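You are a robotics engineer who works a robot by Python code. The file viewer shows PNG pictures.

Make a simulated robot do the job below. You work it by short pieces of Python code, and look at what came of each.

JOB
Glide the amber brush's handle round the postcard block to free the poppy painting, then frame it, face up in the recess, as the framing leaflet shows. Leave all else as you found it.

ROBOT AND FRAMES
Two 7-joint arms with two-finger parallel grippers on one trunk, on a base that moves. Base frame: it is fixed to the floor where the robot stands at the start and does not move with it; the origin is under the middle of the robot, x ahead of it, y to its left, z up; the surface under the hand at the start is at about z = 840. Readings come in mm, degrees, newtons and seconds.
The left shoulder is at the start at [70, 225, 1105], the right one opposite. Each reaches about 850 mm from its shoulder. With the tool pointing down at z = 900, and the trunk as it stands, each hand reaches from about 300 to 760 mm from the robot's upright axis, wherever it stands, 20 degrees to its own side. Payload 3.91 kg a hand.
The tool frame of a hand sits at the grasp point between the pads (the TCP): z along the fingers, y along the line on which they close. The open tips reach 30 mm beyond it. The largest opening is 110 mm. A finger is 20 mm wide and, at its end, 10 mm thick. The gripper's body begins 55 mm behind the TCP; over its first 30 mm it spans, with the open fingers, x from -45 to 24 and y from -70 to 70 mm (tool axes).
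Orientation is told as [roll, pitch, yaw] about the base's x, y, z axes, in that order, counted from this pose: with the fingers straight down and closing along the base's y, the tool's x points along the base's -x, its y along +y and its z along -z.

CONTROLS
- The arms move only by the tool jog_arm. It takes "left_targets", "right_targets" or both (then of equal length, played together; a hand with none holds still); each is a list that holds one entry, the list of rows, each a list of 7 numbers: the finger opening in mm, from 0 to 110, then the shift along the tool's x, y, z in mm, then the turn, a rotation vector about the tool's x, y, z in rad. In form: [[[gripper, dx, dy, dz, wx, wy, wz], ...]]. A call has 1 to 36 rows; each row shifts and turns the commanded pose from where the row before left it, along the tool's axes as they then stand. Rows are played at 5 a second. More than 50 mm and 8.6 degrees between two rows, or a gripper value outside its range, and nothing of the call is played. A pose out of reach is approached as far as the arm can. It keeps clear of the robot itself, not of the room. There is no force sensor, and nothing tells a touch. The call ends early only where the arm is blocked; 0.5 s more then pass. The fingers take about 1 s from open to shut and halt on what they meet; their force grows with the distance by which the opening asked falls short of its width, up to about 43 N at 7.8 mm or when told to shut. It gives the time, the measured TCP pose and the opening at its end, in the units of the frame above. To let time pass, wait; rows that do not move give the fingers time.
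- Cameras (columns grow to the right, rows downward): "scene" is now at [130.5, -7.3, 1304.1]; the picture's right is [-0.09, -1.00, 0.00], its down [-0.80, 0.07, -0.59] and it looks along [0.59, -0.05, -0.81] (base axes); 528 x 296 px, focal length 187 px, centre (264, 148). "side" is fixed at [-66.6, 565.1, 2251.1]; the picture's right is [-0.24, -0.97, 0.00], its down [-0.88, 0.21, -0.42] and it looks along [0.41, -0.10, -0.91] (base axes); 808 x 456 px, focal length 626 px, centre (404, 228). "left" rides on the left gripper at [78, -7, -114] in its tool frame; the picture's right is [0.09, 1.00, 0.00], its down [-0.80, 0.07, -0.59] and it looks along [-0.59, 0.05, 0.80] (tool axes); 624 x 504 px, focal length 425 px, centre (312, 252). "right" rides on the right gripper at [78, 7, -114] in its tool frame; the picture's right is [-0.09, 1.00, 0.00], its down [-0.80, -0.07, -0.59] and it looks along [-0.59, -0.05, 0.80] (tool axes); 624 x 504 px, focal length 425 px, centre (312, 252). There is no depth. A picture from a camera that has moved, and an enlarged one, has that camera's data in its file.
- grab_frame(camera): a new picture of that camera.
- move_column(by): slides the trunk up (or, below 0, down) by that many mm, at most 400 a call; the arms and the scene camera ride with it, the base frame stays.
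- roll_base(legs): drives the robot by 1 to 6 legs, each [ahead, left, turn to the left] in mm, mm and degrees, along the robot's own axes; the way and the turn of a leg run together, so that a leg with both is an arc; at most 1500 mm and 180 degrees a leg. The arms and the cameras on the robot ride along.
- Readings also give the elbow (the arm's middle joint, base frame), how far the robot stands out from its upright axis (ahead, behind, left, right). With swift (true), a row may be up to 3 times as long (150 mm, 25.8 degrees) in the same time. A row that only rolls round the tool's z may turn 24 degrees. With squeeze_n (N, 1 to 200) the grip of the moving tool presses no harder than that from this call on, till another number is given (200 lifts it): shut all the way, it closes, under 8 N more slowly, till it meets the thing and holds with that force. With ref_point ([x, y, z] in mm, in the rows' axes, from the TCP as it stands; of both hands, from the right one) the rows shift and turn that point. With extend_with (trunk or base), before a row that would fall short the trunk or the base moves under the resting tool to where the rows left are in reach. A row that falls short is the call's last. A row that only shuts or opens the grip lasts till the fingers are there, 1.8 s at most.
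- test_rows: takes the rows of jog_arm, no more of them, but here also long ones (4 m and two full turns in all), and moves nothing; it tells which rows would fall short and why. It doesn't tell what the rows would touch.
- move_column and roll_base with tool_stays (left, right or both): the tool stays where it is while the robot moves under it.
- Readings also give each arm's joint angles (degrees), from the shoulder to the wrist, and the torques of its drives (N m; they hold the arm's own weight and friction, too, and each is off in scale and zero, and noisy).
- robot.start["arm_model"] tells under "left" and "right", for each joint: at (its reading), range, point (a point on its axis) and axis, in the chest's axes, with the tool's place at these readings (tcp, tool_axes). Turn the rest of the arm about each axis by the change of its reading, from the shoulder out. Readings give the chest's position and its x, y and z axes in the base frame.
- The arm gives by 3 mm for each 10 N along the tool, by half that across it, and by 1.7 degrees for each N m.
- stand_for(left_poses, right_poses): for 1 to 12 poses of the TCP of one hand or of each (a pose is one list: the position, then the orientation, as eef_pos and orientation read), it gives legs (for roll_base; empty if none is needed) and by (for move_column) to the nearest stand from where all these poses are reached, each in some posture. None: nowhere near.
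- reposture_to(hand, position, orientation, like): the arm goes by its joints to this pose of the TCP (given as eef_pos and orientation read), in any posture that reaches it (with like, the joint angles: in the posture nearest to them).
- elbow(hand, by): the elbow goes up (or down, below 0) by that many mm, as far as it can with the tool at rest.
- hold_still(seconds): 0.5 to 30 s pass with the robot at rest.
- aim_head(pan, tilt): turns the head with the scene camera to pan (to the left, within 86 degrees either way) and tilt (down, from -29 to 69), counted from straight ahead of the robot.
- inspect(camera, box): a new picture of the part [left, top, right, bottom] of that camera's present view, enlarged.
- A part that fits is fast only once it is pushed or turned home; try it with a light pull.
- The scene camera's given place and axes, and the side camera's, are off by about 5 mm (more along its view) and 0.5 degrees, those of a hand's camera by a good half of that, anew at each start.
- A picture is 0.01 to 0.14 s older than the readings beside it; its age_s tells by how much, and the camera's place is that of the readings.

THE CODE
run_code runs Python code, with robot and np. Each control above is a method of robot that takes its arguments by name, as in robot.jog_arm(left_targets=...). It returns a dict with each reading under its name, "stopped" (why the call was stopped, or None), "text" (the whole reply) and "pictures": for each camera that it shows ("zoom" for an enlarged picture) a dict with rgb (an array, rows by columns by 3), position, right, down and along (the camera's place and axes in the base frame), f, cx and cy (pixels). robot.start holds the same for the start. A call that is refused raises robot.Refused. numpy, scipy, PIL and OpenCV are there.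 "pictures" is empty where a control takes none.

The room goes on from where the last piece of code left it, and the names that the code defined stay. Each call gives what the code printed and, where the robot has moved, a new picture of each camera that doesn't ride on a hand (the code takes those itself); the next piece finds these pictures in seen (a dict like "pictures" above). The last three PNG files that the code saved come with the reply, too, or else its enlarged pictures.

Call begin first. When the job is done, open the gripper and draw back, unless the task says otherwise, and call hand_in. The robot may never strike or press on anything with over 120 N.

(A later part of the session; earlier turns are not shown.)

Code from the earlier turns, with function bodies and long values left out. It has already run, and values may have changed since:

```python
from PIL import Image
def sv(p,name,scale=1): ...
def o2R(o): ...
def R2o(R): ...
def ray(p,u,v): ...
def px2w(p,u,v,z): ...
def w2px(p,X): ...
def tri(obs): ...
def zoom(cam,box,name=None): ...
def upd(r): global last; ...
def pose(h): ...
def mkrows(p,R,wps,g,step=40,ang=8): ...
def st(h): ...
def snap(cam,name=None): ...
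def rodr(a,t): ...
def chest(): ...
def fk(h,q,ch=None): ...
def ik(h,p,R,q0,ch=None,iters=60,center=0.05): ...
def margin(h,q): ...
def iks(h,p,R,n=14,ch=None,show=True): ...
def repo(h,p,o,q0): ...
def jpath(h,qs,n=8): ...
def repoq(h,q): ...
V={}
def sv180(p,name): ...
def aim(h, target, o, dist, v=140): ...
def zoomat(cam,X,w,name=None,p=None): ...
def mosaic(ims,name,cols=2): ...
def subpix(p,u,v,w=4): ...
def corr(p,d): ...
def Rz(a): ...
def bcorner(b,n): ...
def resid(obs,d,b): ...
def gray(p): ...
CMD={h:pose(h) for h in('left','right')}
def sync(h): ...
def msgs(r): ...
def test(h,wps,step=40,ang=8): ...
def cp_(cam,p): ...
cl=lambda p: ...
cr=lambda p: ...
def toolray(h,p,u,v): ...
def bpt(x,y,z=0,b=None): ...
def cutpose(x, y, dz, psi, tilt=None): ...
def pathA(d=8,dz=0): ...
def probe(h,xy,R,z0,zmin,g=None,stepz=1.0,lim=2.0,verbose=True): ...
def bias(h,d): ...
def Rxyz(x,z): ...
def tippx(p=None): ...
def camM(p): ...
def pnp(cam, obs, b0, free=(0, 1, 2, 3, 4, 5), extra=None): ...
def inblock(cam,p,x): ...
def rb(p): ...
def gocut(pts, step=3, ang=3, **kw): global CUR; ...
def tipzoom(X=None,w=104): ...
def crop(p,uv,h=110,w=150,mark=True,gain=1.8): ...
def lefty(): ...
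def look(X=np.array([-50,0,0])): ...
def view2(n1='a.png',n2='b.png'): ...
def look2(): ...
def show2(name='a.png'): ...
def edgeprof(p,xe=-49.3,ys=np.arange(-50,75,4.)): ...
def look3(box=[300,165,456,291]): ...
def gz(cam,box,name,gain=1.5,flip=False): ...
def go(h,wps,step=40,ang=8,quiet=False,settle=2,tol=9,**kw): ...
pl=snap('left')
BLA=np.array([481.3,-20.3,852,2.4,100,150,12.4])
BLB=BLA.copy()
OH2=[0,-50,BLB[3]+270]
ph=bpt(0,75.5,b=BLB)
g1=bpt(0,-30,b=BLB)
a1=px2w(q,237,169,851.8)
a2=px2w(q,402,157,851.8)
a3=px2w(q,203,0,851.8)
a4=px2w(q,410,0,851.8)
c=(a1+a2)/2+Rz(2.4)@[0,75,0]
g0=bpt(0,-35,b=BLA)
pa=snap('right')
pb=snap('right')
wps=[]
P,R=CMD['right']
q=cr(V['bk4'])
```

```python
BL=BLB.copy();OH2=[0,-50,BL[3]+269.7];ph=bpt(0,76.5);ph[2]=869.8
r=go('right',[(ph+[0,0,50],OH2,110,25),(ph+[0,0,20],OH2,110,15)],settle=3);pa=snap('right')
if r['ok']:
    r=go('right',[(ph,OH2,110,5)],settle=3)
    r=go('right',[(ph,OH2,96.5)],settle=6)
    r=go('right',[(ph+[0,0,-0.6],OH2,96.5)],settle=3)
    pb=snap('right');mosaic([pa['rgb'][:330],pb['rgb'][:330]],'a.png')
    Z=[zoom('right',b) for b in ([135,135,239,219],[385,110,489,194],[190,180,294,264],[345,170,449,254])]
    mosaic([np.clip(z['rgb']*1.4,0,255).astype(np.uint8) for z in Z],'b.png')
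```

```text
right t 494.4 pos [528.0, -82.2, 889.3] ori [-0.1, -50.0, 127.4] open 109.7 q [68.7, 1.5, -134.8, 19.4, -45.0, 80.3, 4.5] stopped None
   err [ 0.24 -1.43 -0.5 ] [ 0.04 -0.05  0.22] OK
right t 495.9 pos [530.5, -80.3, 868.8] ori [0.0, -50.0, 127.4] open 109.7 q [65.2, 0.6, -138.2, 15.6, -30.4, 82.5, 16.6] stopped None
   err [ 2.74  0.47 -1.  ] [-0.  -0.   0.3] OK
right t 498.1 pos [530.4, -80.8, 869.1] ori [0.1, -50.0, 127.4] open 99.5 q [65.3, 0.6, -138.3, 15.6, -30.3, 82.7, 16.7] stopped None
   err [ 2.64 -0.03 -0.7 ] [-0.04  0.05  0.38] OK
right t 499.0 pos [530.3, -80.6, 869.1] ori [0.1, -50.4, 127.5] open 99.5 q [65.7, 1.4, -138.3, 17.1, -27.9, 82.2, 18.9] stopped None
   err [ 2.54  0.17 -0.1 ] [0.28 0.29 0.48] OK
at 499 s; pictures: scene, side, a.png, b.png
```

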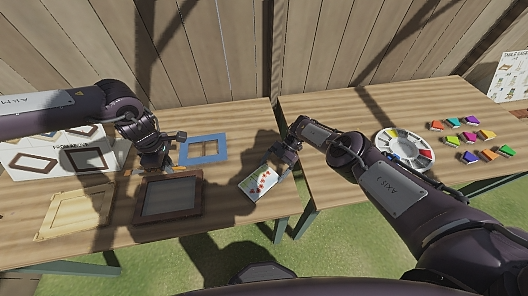

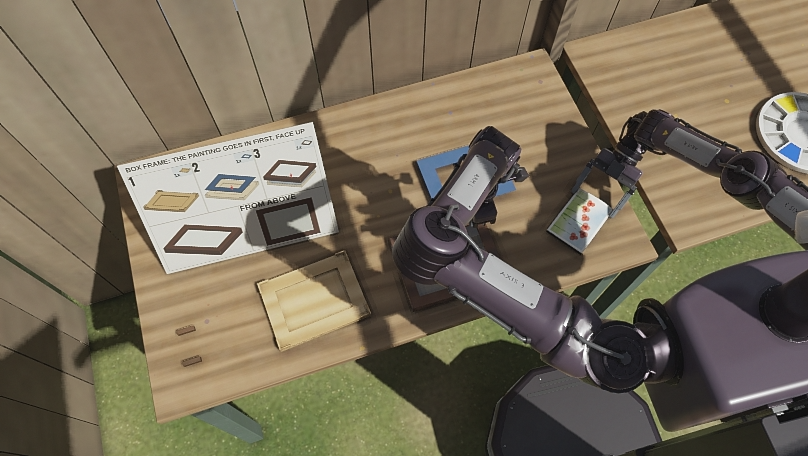

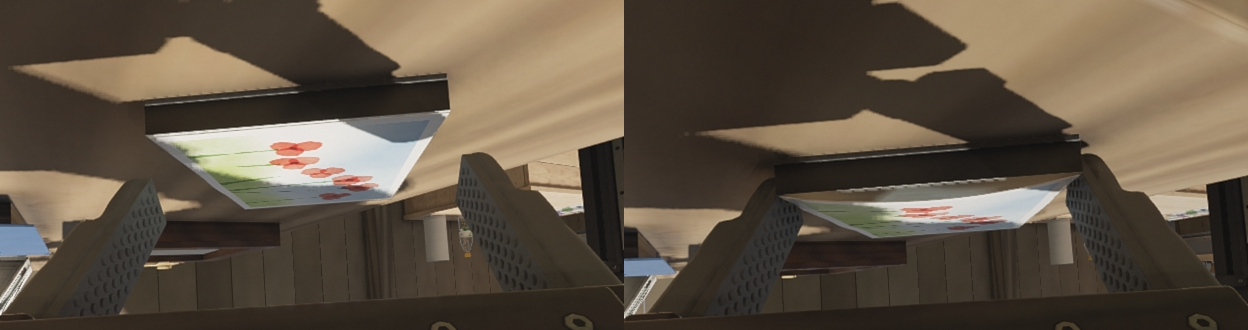

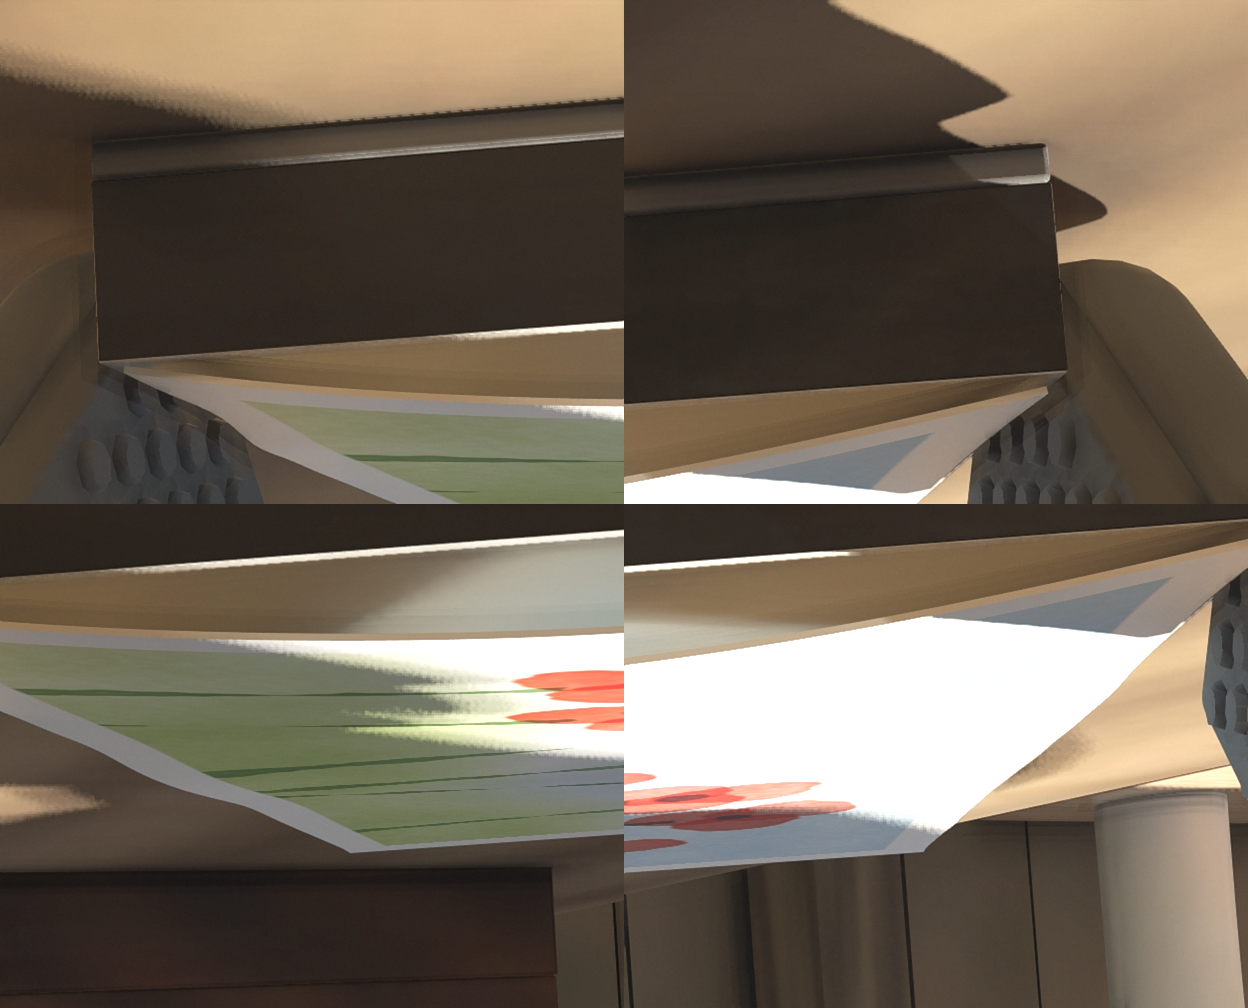

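```python
obs=[(Z[0],(-50,75,0),99,361),(Z[0],(-50,75,-12.4),92,143),(Z[1],(50,75,0),443,371),(Z[1],(50,75,-12.4),422,144),(Z[2],(-49.3,-74.3,.55),351,348),(Z[3],(49.3,-74.3,.55),300,347)]
xr,res=pnp('right',obs,list(BL[:4])+[0,0]);print(xr,res)
RB_=inblock('right',Z[0],xr);RCAM={k:RB_[k] for k in('position','right','down','along')};print(RCAM)
zr=rb(zoom('right',[185,175,289,259]));print([(int(a),b) for a,b in edgeprof(zr,ys=np.arange(-72,50,4.))])
BL=np.array([xr[0]+0.5,xr[1],854.2,xr[3],100,150,12.4])
PB=[(-58,0,8,-180),(-31,-10,0,-190),(-31,-55,0,-185),(-31,-55,0,-135),(-29,-56,0,-100),(31,-56,0,-95),(31,-55,0,-50),(31,-52,0,-12),(31,10,0,-10)]
P,R=cutpose(*PB[0])
if test('left',[(P+[0,0,60],R)]+[cutpose(*w_) for w_ in PB]):
    r=go('left',[([510,120,1020],[0,-4,-300],0,15),(P+[0,0,50],R,0,15),(P+[0,0,12],R,0,8),(P,R,0,4)],ang=4,settle=3);CUR=PB[0]
    pl=snap('left','a.png');p,uv=tipzoom();sv(p,'b.png');print(uv);zl=zoom('left',[214,0,422,168],'c.png')
```

```text
[ 481.26  -19.06  851.05 -142.35   -0.07   -0.31] [ 0.02  0.09 -0.09 -0.09 -0.    0.07  0.07 -0.09  0.22 -0.02 -0.21  0.03]
{'position': array([  9.83, 210.52,  30.66]), 'right': array([ 1.  , -0.06,  0.06]), 'down': array([-0.07, -0.06,  1.  ]), 'along': array([-0.06, -1.  , -0.06])}
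[(-72, 0.82), (-68, 0.66), (-64, 0.7), (-60, 0.7), (-56, 0.7), (-52, 0.66), (-48, 0.74), (-44, 0.7), (-40, 0.7), (-36, 0.66), (-32, 0.62), (-28, 0.62), (-24, 0.7), (-20, 0.9), (-16, 1.1), (-12, 1.3), (-8, 1.46), (-4, 1.62), (0, 1.66), (4, 1.7), (8, 1.66), (12, 1.54), (16, 1.34), (20, 1.26), (24, 1.26), (28, 1.3), (32, 1.3), (36, 1.3), (40, 1.34), (44, 1.38)]
every row is in reach
left t 505.3 pos [565.0, 44.0, 894.3] ori [0.1, -7.0, 38.0] open 7.1 q [87.2, -3.1, -133.4, 57.6, -52.4, 12.0, -163.7] stopped None
   err [ 2.04 -0.06  1.41] [0.08 0.06 0.36] OK
[310.56 254.6 ]
at 505 s; pictures: scene, side, a.png, b.png, c.png
```

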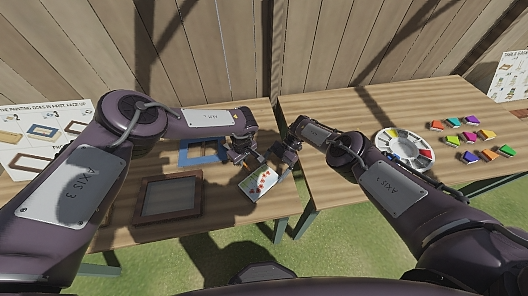

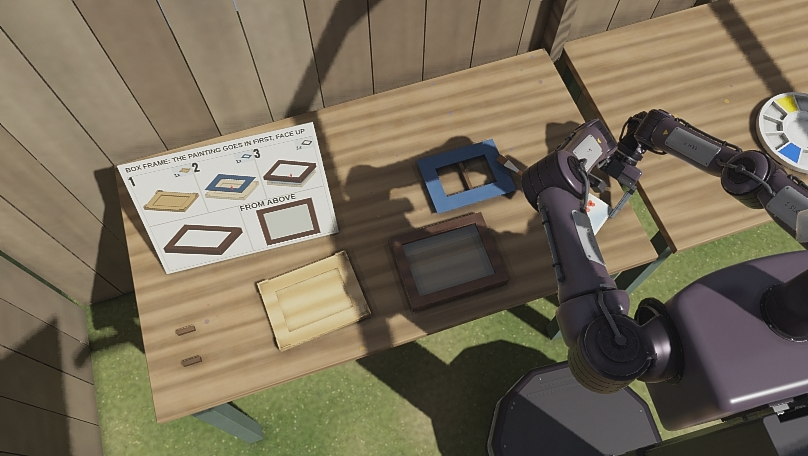

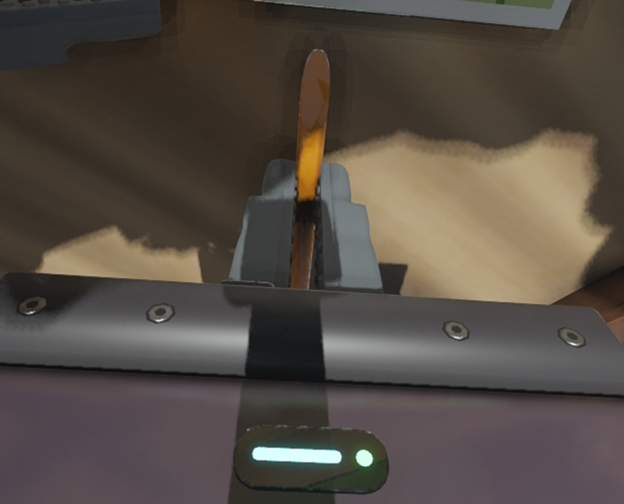

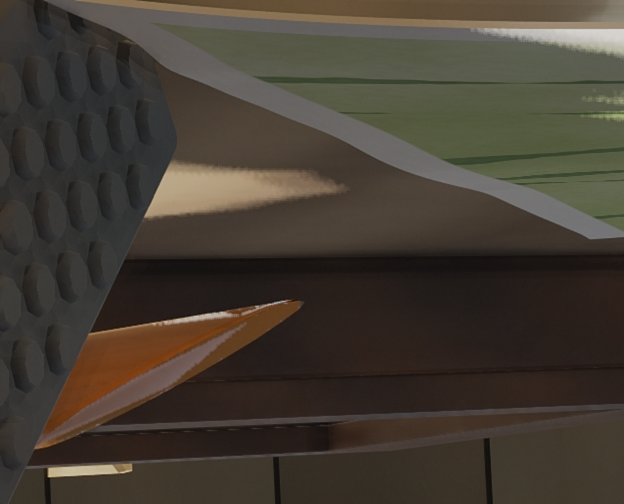

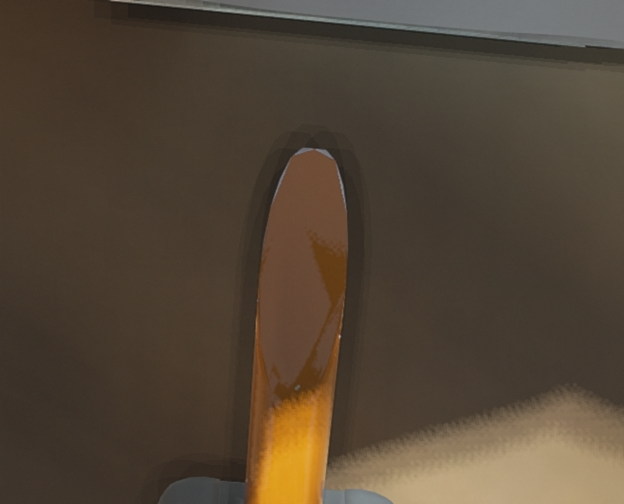

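```python
BL[2]-=3.9;CUR=(-58,0,11.9,-180)
r=gocut([(-55,0,4,-180),(-53.5,0,1.2,-180)],step=2,settle=2,quiet=True)
ims=[];iml=[]
for w_ in ((-52,0,0.8,-180),(-51,0,0.7,-180)):
    r=gocut([w_],step=0.8,settle=3,quiet=True);look((-50,0,0))
mosaic(ims+iml,'a.png',2)
```

```text
(np.float64(-52.0), np.float64(0.0), np.float64(0.8), np.float64(-180.0)) [559.4, 39.8, 882.0]
(np.float64(-51.0), np.float64(0.0), np.float64(0.7), np.float64(-180.0)) [559.3, 40.8, 882.6]
at 509 s; pictures: scene, side, a.png
```

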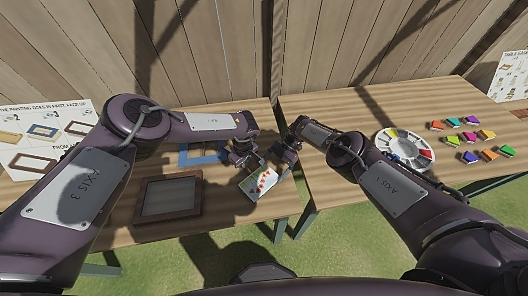

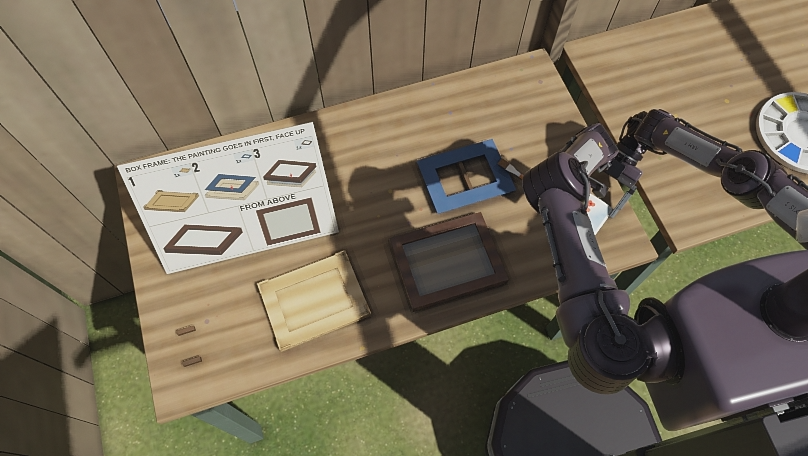

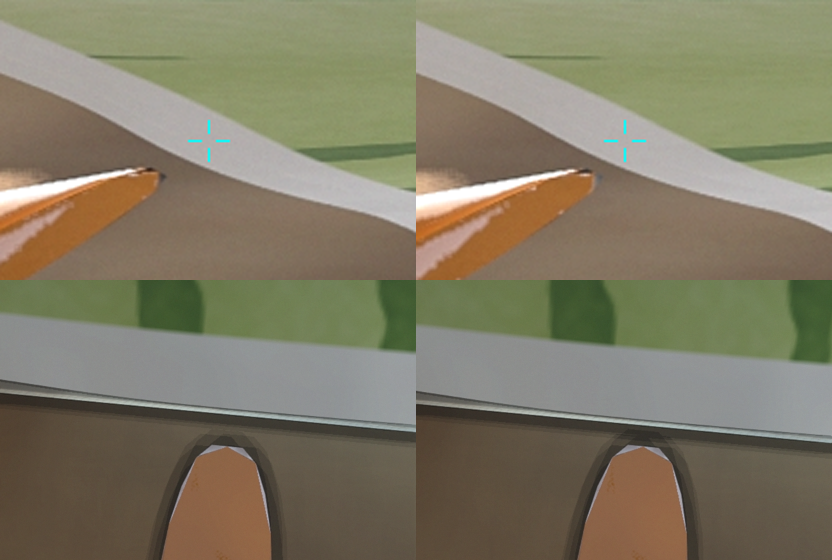

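```python
ims=[];iml=[]
for w_ in ((-51,0,-0.2,-180),(-50,0,-0.2,-180)):
    r=gocut([w_],step=0.8,settle=3,quiet=True);look((-50,0,0))
mosaic(ims+iml,'a.png',2)
```

```text
(np.float64(-51.0), np.float64(0.0), np.float64(-0.2), np.float64(-180.0)) [558.3, 39.5, 882.8]
(np.float64(-50.0), np.float64(0.0), np.float64(-0.2), np.float64(-180.0)) [557.5, 38.4, 880.0]
at 512 s; pictures: scene, side, a.png
```

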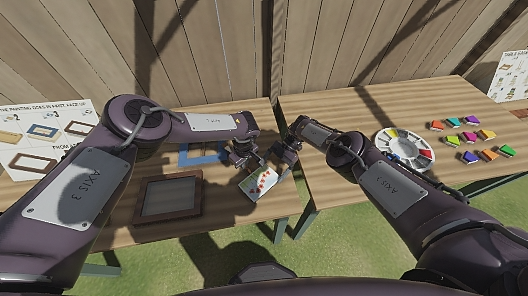

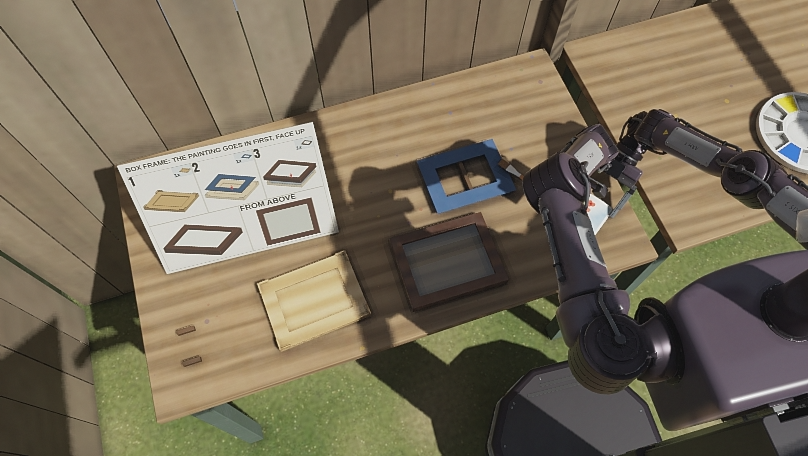

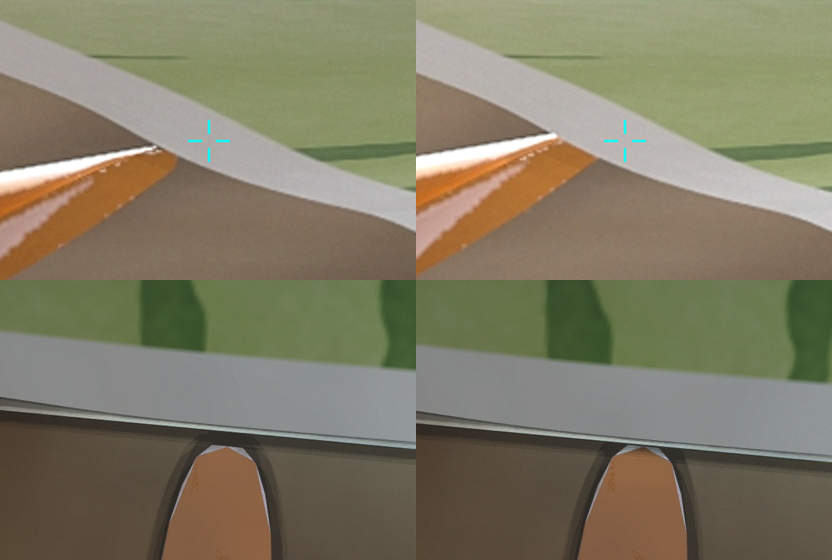

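```python
ims=[];iml=[]
for w_ in ((-50,0,0.5,-180),(-49,0,0.6,-180)):
    r=gocut([w_],step=0.8,settle=3,quiet=True);look((-50,0,0))
mosaic(ims+iml,'a.png',2)
```

```text
(np.float64(-50.0), np.float64(0.0), np.float64(0.5), np.float64(-180.0)) [557.4, 38.4, 880.0]
(np.float64(-49.0), np.float64(0.0), np.float64(0.6), np.float64(-180.0)) [559.0, 37.6, 882.0]
at 514 s; pictures: scene, side, a.png
```

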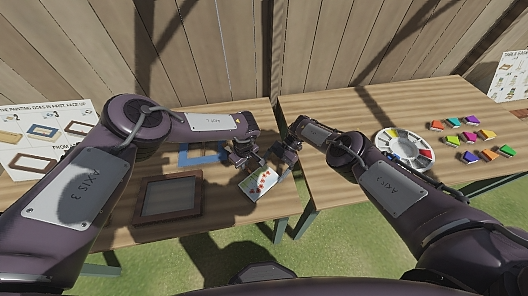

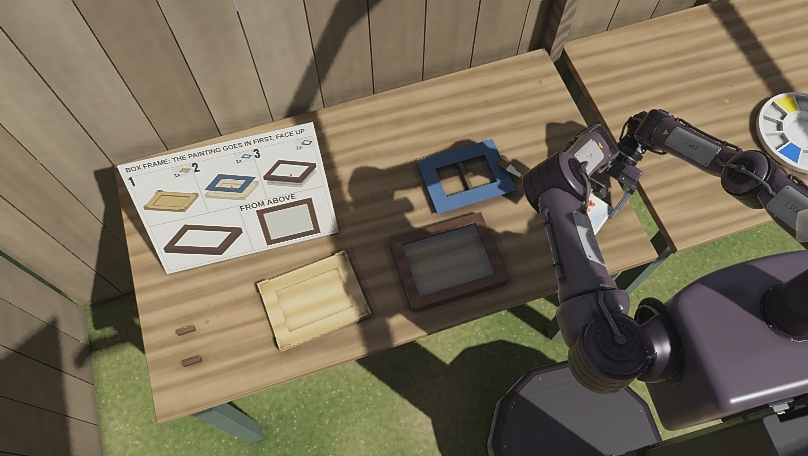

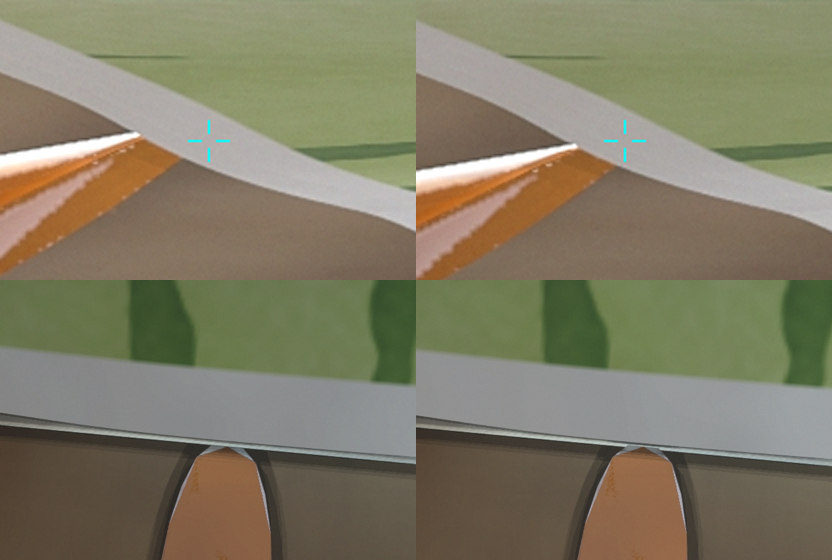

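```python
ims=[];iml=[]
for w_ in ((-48,0,0.7,-180),(-46,0,0.5,-180)):
    r=gocut([w_],step=0.8,settle=3,quiet=True);look((-50,0,0))
mosaic(ims+iml,'a.png',2)
```

```text
(np.float64(-48.0), np.float64(0.0), np.float64(0.7), np.float64(-180.0)) [556.8, 37.5, 881.1]
(np.float64(-46.0), np.float64(0.0), np.float64(0.5), np.float64(-180.0)) [555.5, 36.9, 881.9]
at 516 s; pictures: scene, side, a.png
```

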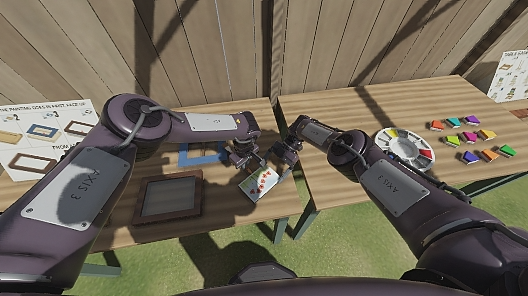

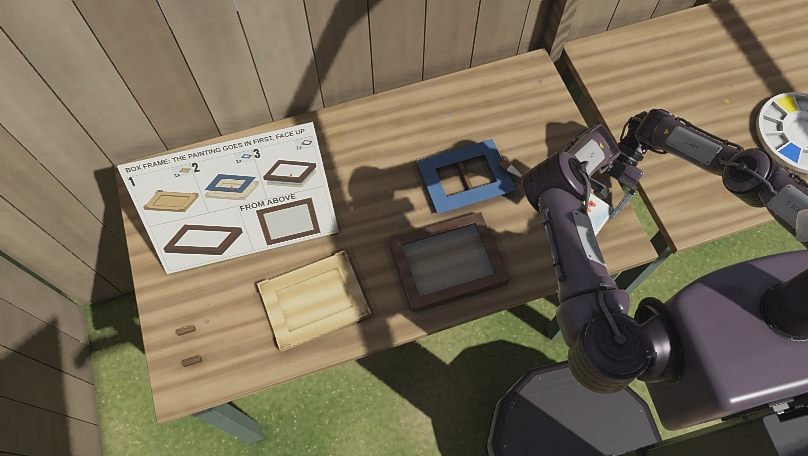

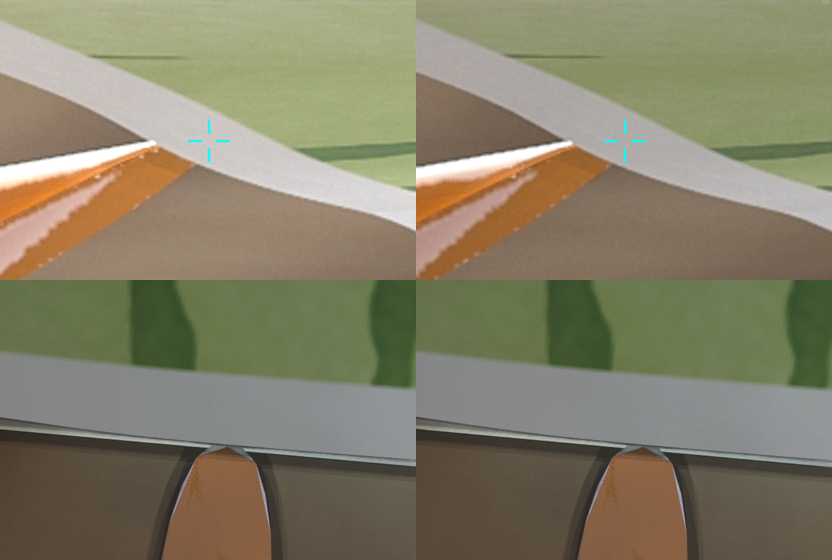

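```python
ims=[];iml=[]
for w_ in ((-52,0,0.5,-180),(-51.5,0,1.1,-180),(-50.3,0,1.1,-180)):
    r=gocut([w_],step=1.2,settle=3,quiet=True);look((-50,0,0))
mosaic(ims+iml,'a.png',3)
```

```text
(np.float64(-52.0), np.float64(0.0), np.float64(0.5), np.float64(-180.0)) [559.5, 39.9, 883.6]
(np.float64(-51.5), np.float64(0.0), np.float64(1.1), np.float64(-180.0)) [559.0, 40.7, 883.8]
(np.float64(-50.3), np.float64(0.0), np.float64(1.1), np.float64(-180.0)) [558.4, 39.2, 883.9]
at 520 s; pictures: scene, side, a.png
```

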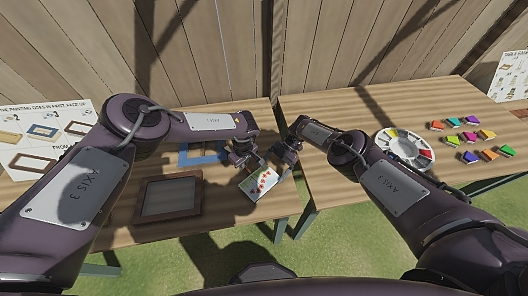

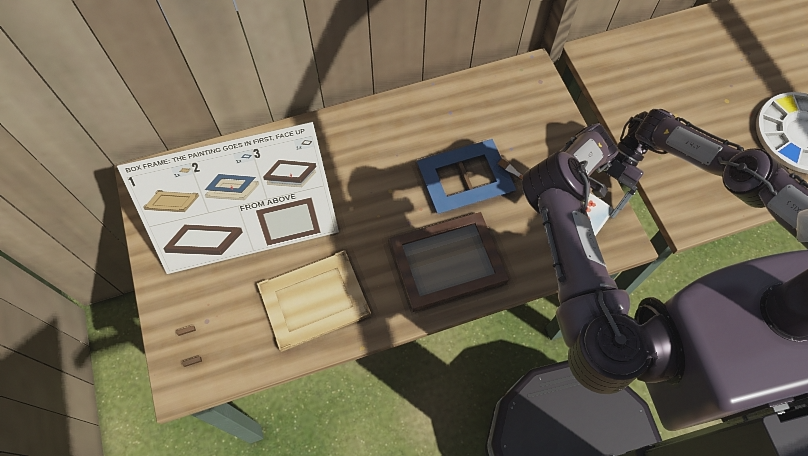

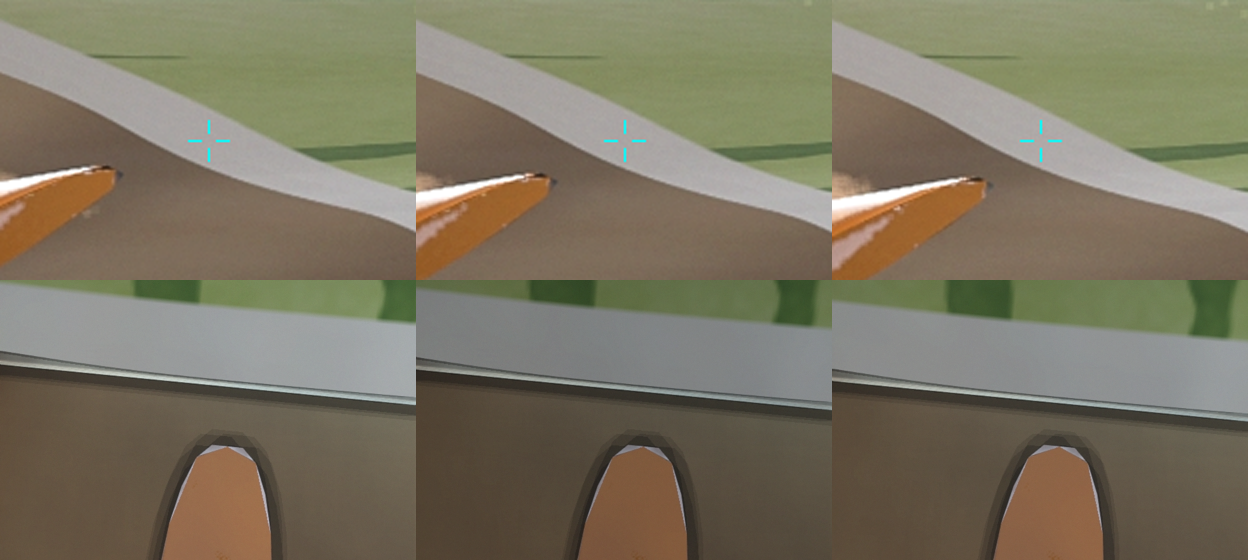

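```python
BL[:3]+=Rz(BL[3])@[1.7,0,0];CUR=(-52,0,1.1,-180)
ims=[];iml=[]
for w_ in ((-51.3,0,0.3,-180),(-50.5,0,0.3,-180)):
    r=gocut([w_],step=1.0,settle=3,quiet=True);look((-50,0,0))
mosaic(ims+iml,'a.png',2)
```

```text
(np.float64(-51.3), np.float64(0.0), np.float64(0.3), np.float64(-180.0)) [557.9, 39.1, 882.7]
(np.float64(-50.5), np.float64(0.0), np.float64(0.3), np.float64(-180.0)) [558.0, 39.2, 882.7]
at 522 s; pictures: scene, side, a.png
```

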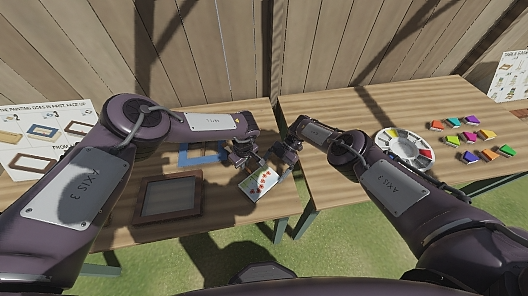

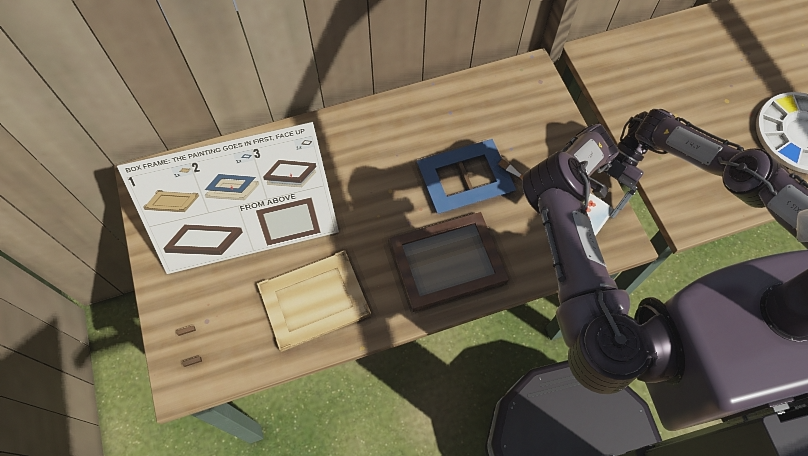

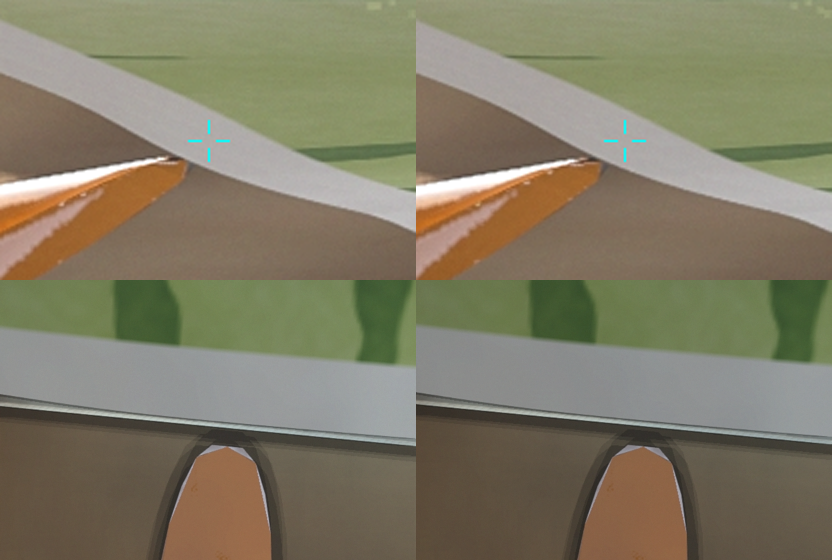

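```python
ims=[];iml=[]
for w_ in ((-49.2,0.5,0.5,-180),(-48,0.5,0.4,-180)):
    r=gocut([w_],step=0.8,settle=3,quiet=True);look((-50,0,0))
mosaic(ims+iml,'a.png',2)
```

```text
(np.float64(-49.2), np.float64(0.5), np.float64(0.5), np.float64(-180.0)) [556.7, 36.3, 881.7]
(np.float64(-48.0), np.float64(0.5), np.float64(0.4), np.float64(-180.0)) [556.5, 36.9, 881.1]
at 524 s; pictures: scene, side, a.png
```

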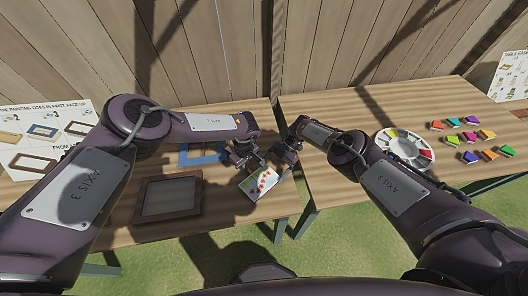

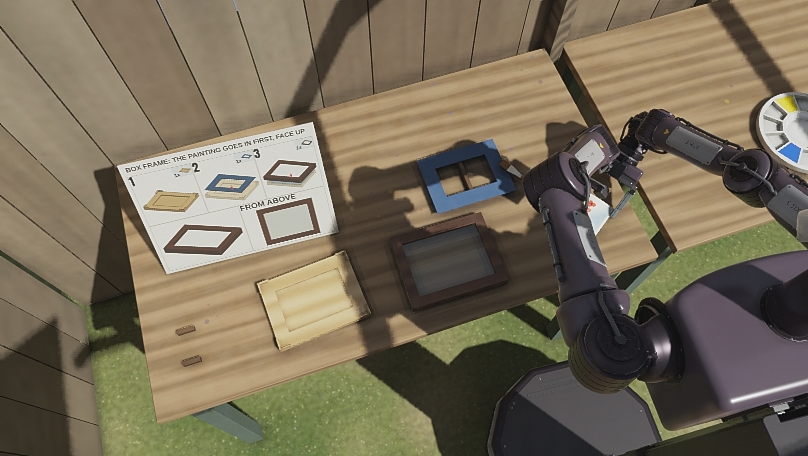

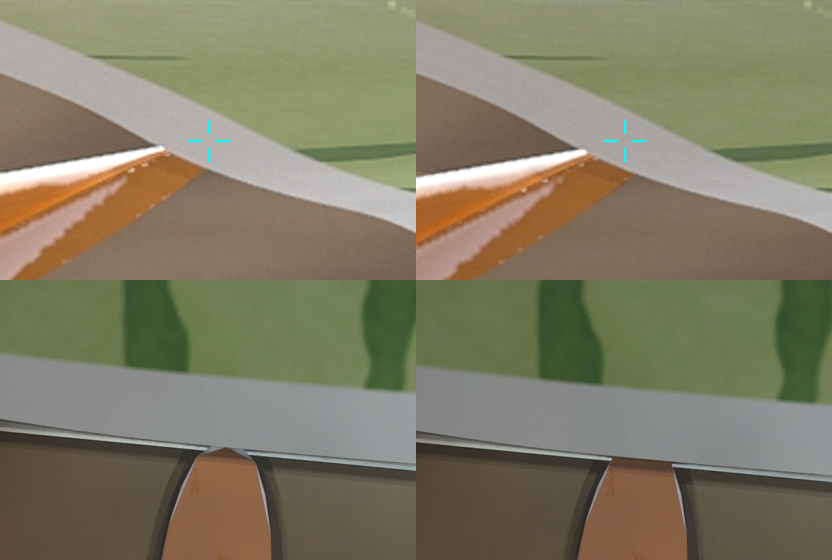

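```python
ims=[];iml=[]
for w_ in ((-40,2,0,-180),(-31,0,-0.1,-182),(-31,-16,-0.1,-188),(-31,-32,-0.1,-188),(-30,-46,-0.1,-186),(-30,-55,-0.1,-184)):
    r=gocut([w_],step=1.5,ang=2.5,settle=2,quiet=True);look3([150,155,350,316]);print(pose('left')[0]-CMD['left'][0])
    if not r['ok']: break
show2()
```

```text
[ -40.    2.    0. -180.] [549.4, 29.9, 882.4] [20.91, -0.65, 4.83, -3.2, -0.06, -0.03, -0.1]
[ 0.82 -0.54  1.41]
[ -31.     0.    -0.1 -182. ] [543.1, 25.8, 882.7] [19.65, -0.23, 4.79, -2.79, -0.17, 0.05, -0.1]
[1.92 0.52 1.81]
[ -31.   -16.    -0.1 -188. ] [535.9, 34.4, 882.1] [20.6, -0.98, 5.01, -3.01, -0.22, 0.12, -0.1]
[1.93 0.38 1.21]
[ -31.   -32.    -0.1 -188. ] [526.4, 45.5, 880.7] [18.72, -0.41, 4.28, -2.47, -0.52, 0.06, -0.18]
[ 2.2  -1.19 -0.19]
[ -30.   -46.    -0.1 -186. ] [515.0, 57.2, 881.6] [18.24, -0.24, 4.23, -2.18, -0.53, 0.02, -0.2]
[ 0.95 -1.3   0.71]
[ -30.   -55.    -0.1 -184. ] [509.4, 67.5, 882.1] [19.08, -0.02, 4.48, -1.71, -0.63, 0.1, -0.2]
[1.71 0.56 1.21]
at 537 s; pictures: scene, side, a.png
```

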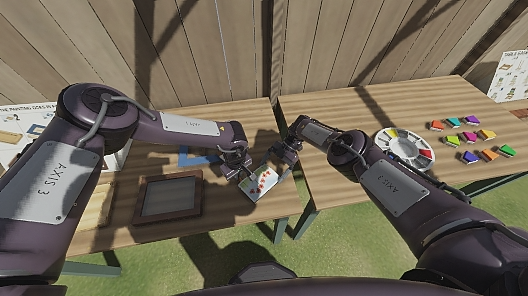

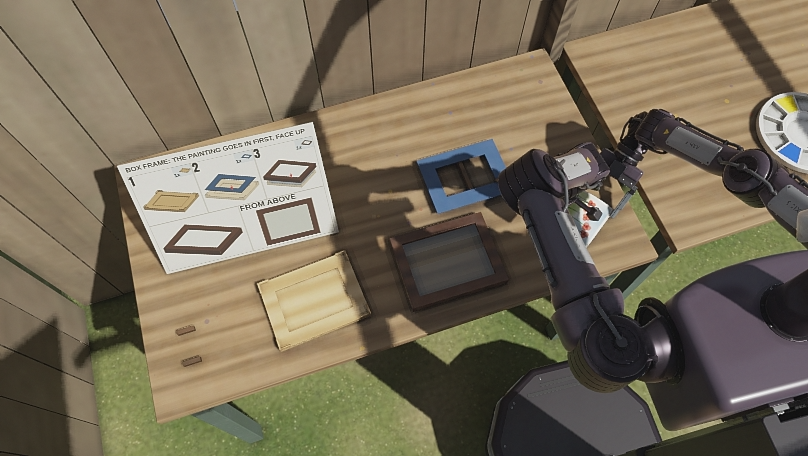

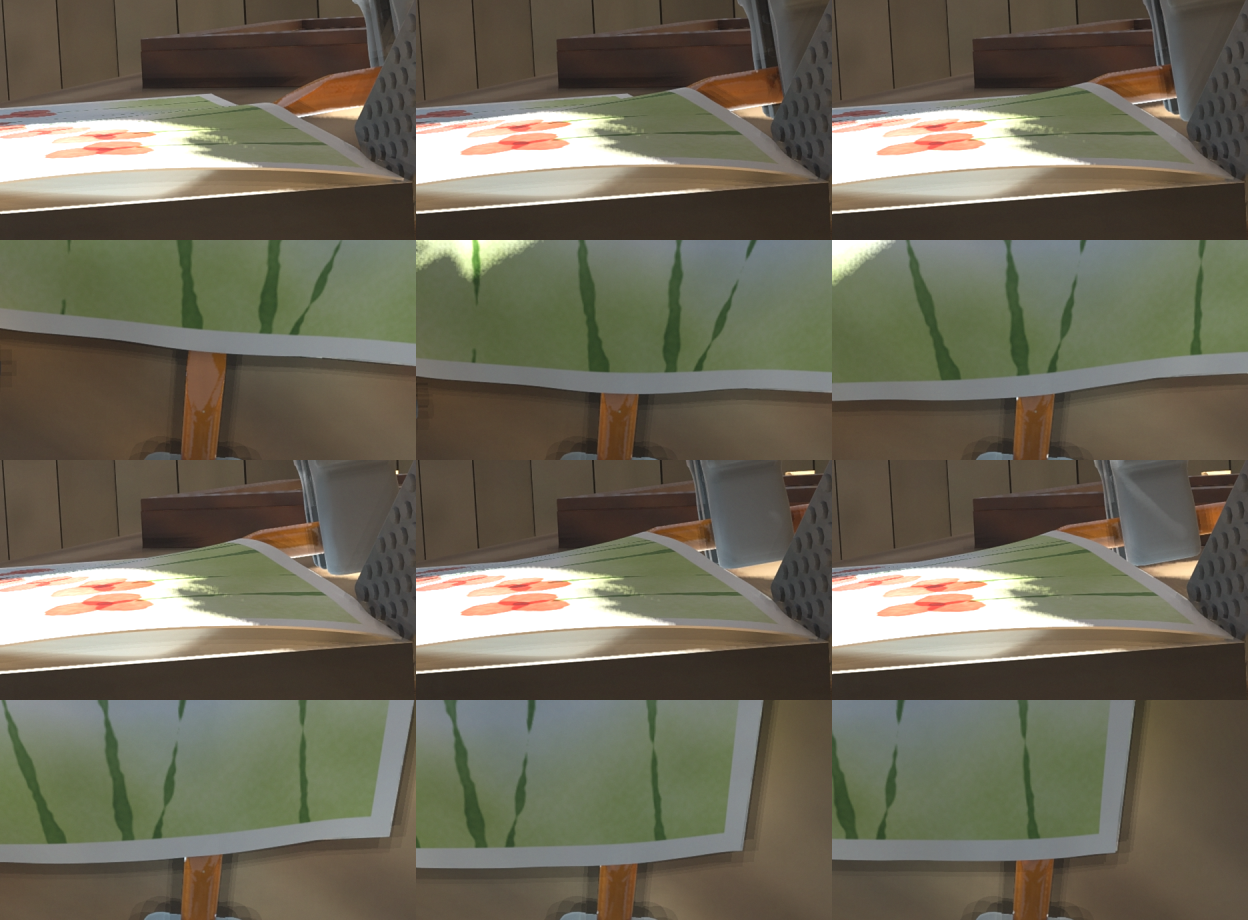

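```python
ims=[];iml=[]
for w_ in ((-30,-58,-0.1,-180),(-31,-57,-0.1,-150),(-31,-56,-0.1,-120),(-27,-56,-0.1,-102),(-8,-56,-0.1,-100),(12,-56,-0.1,-100)):
    r=gocut([w_],step=1.5,ang=2.5,settle=2,quiet=True);look3([190,155,390,316]);print(pose('left')[0]-CMD['left'][0])
    if not r['ok']: break
show2()
```

```text
[ -30.   -58.    -0.1 -180. ] [505.1, 72.5, 881.1] [19.21, -0.71, 4.92, -1.96, -0.36, 0.05, -0.19]
[1.09 0.66 0.21]
[ -31.   -57.    -0.1 -150. ] [488.0, 86.1, 881.4] [18.62, -0.8, 6.34, -1.12, 0.14, 0.05, -0.08]
[1.15 0.51 0.51]
[ -31.   -56.    -0.1 -120. ] [466.0, 87.2, 880.9] [17.65, -1.07, 6.21, -0.69, -0.24, 0.07, -0.07]
[ 1.59 -0.37  0.01]
[ -27.   -56.    -0.1 -102. ] [449.5, 80.7, 881.8] [16.39, -1.04, 6.52, 0.92, -0.28, 0.24, -0.15]
[ 1.66 -0.3   0.91]
[  -8.   -56.    -0.1 -100. ] [432.2, 68.8, 881.1] [15.26, -1.47, 5.74, 1.77, -0.1, 0.7, -0.24]
[0.8  0.12 0.21]
[  12.   -56.    -0.1 -100. ] [418.0, 57.8, 880.7] [14.69, -2.23, 6.37, 1.97, -0.02, 0.68, -0.23]
[ 2.44  1.34 -0.19]
at 553 s; pictures: scene, side, a.png
```

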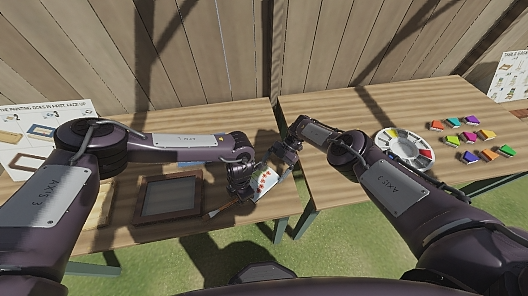

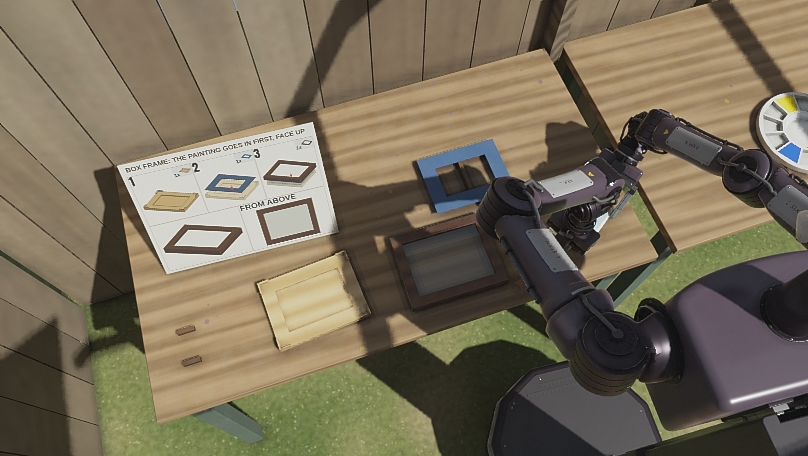

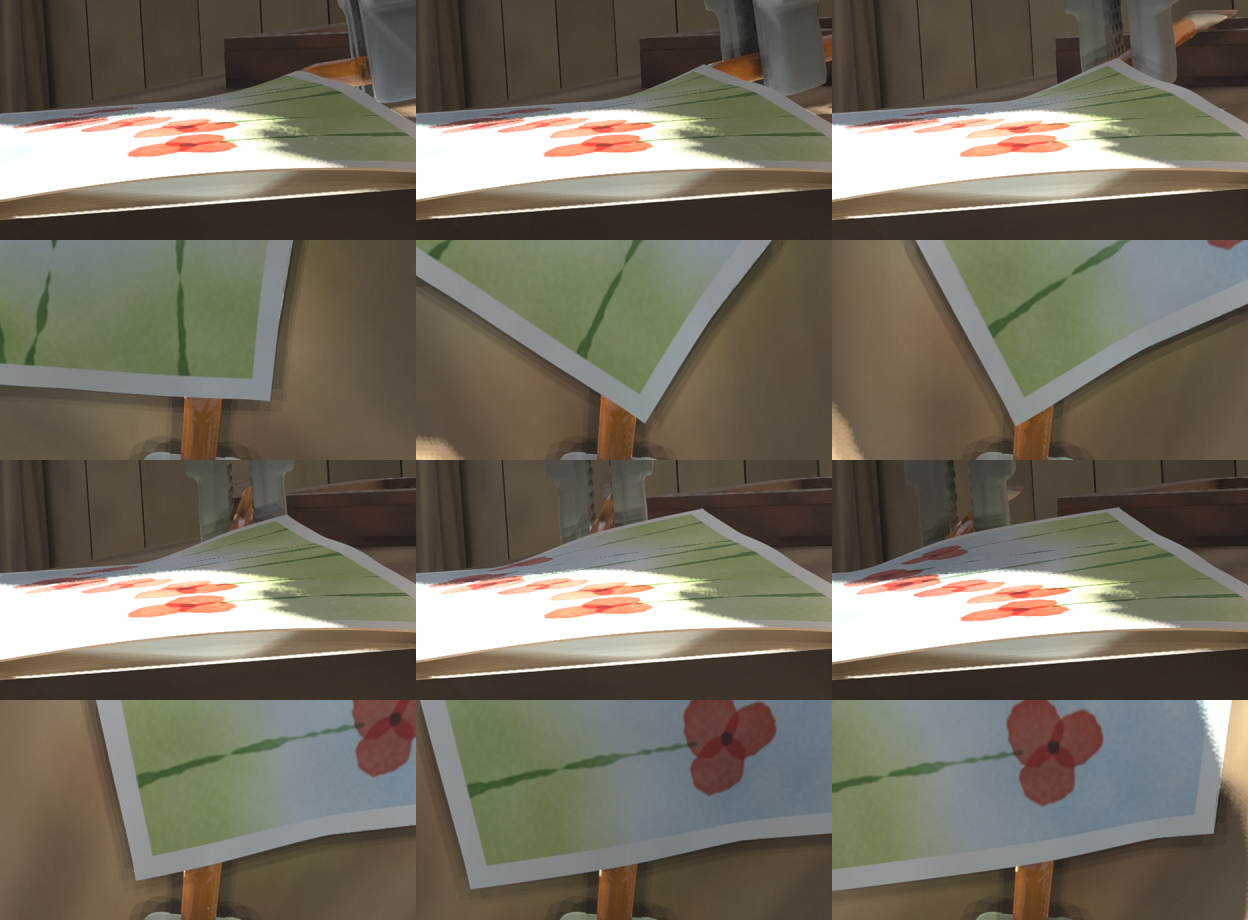

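```python
ims=[];iml=[]
for w_ in ((24,-55.5,0.5,-98),(32,-55,0.5,-92),(31,-55,0.5,-60),(31,-55,0.5,-30),(31,-50,0.5,-12),(31,-38,0.5,-10)):
    r=gocut([w_],step=1.5,ang=2.5,settle=2,quiet=True);look3([250,145,470,322]);print(pose('left')[0]-CMD['left'][0])
    if not r['ok']: break
show2()
```

```text
[ 24.  -55.5   0.5 -98. ] [406.3, 47.4, 881.2] [16.11, -0.82, 6.26, 1.71, -0.33, 0.49, -0.14]
[ 1.3  -0.57 -0.29]
[ 32.  -55.    0.5 -92. ] [395.9, 40.7, 880.5] [15.32, -0.65, 6.26, 0.94, -0.18, 0.33, -0.11]
[ 0.86  0.57 -0.99]
[ 31.  -55.    0.5 -60. ] [380.7, 19.7, 880.8] [15.98, -1.02, 6.82, 2.25, -0.02, 0.26, -0.12]
[ 0.04 -1.52 -0.69]
[ 31.  -55.    0.5 -30. ] [379.8, -3.2, 881.6] [16.27, -2.06, 6.83, 1.88, -0.15, 0.09, 0.0]
[ 1.92 -1.38  0.11]
[ 31.  -50.    0.5 -12. ] [386.1, -20.7, 881.6] [15.65, -2.19, 7.44, 2.15, 0.41, 0.33, -0.17]
[ 1.03 -1.51  0.11]
[ 31.  -38.    0.5 -10. ] [394.7, -29.9, 880.9] [16.16, -2.66, 7.01, 2.11, 0.93, 0.15, -0.28]
[ 1.59  0.19 -0.59]
at 567 s; pictures: scene, side, a.png
```

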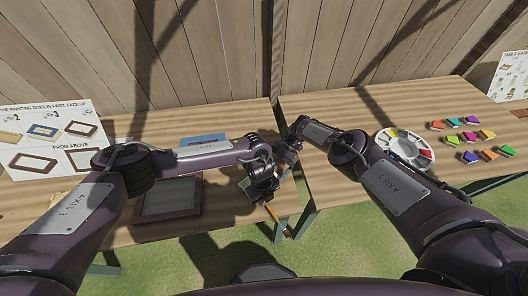

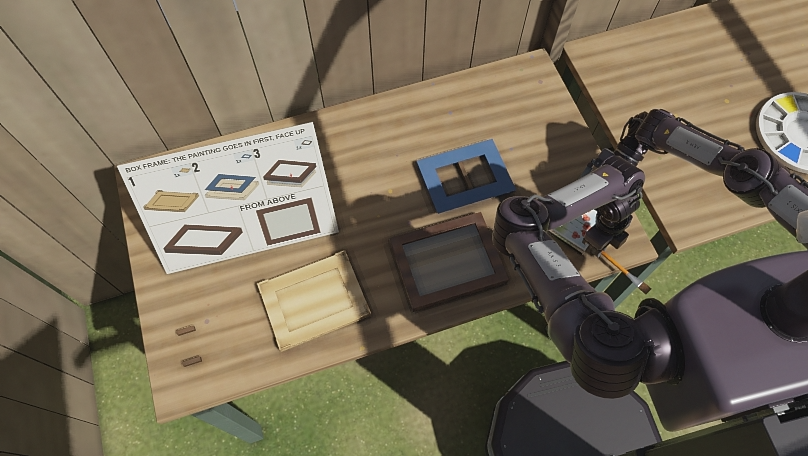

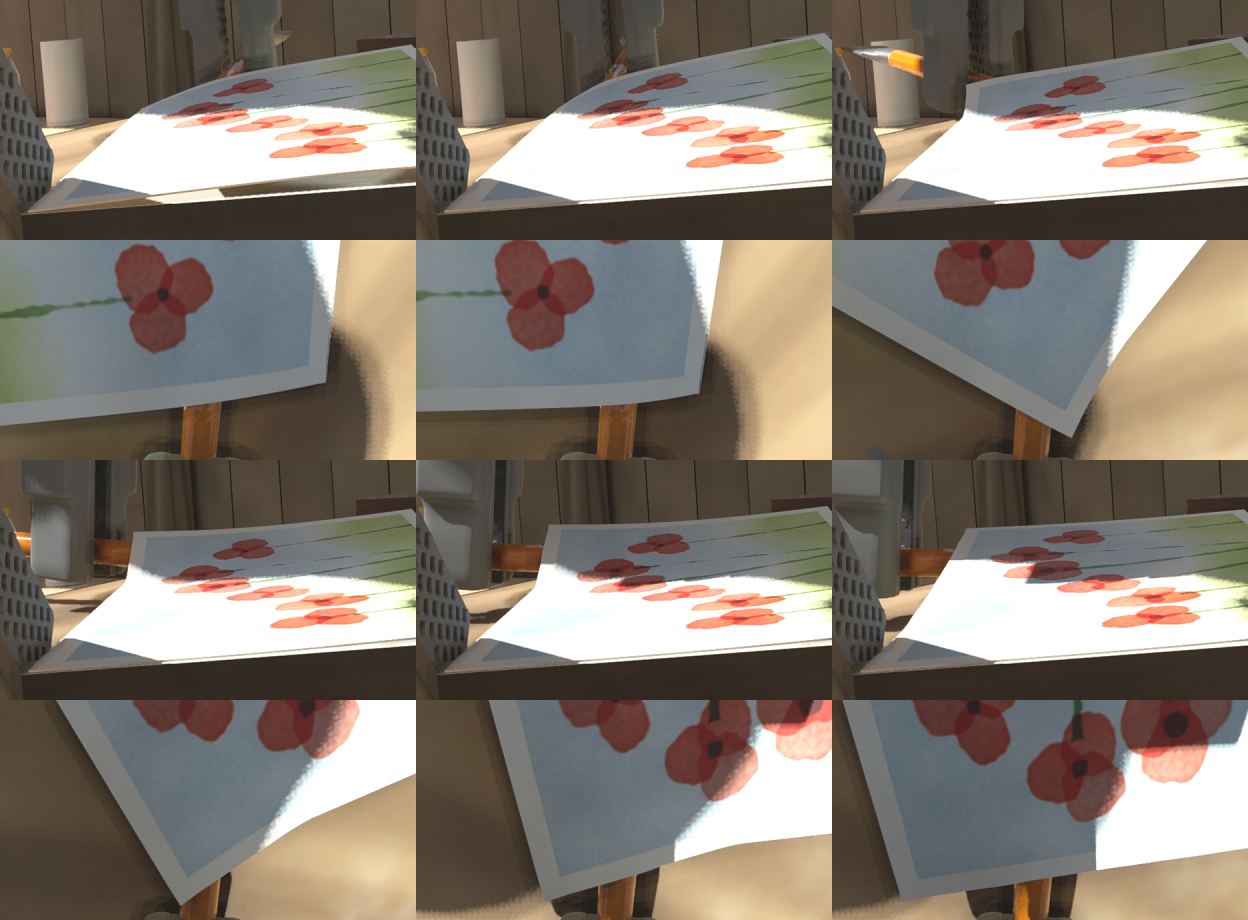

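```python
ims=[];iml=[]
for w_ in ((31,-36,2.0,-10),(31,-20,2.0,-8),(31,-2,2.0,-5)):
    r=gocut([w_],step=1.5,ang=2.5,settle=2,quiet=True);look3([140,110,480,384]);print(pose('left')[0]-CMD['left'][0])
    if not r['ok']: break
show2();gz('scene',[220,150,308,215],'b.png',1.2);
```

```text
[ 31. -36.   2. -10.] [395.5, -32.6, 881.0] [17.31, -2.05, 7.52, 2.31, 0.13, 0.2, -0.1]
[ 1.17 -0.93 -1.99]
[ 31. -20.   2.  -8.] [406.8, -45.7, 881.5] [17.38, -3.6, 7.03, 2.13, 0.32, 0.36, -0.17]
[ 1.93  0.   -1.49]
[31. -2.  2. -5.] [420.6, -64.5, 880.5] [17.15, -3.92, 6.97, 1.91, 0.14, 0.14, -0.11]
[ 3.51 -2.54 -2.49]
at 574 s; pictures: scene, side, a.png, b.png
```

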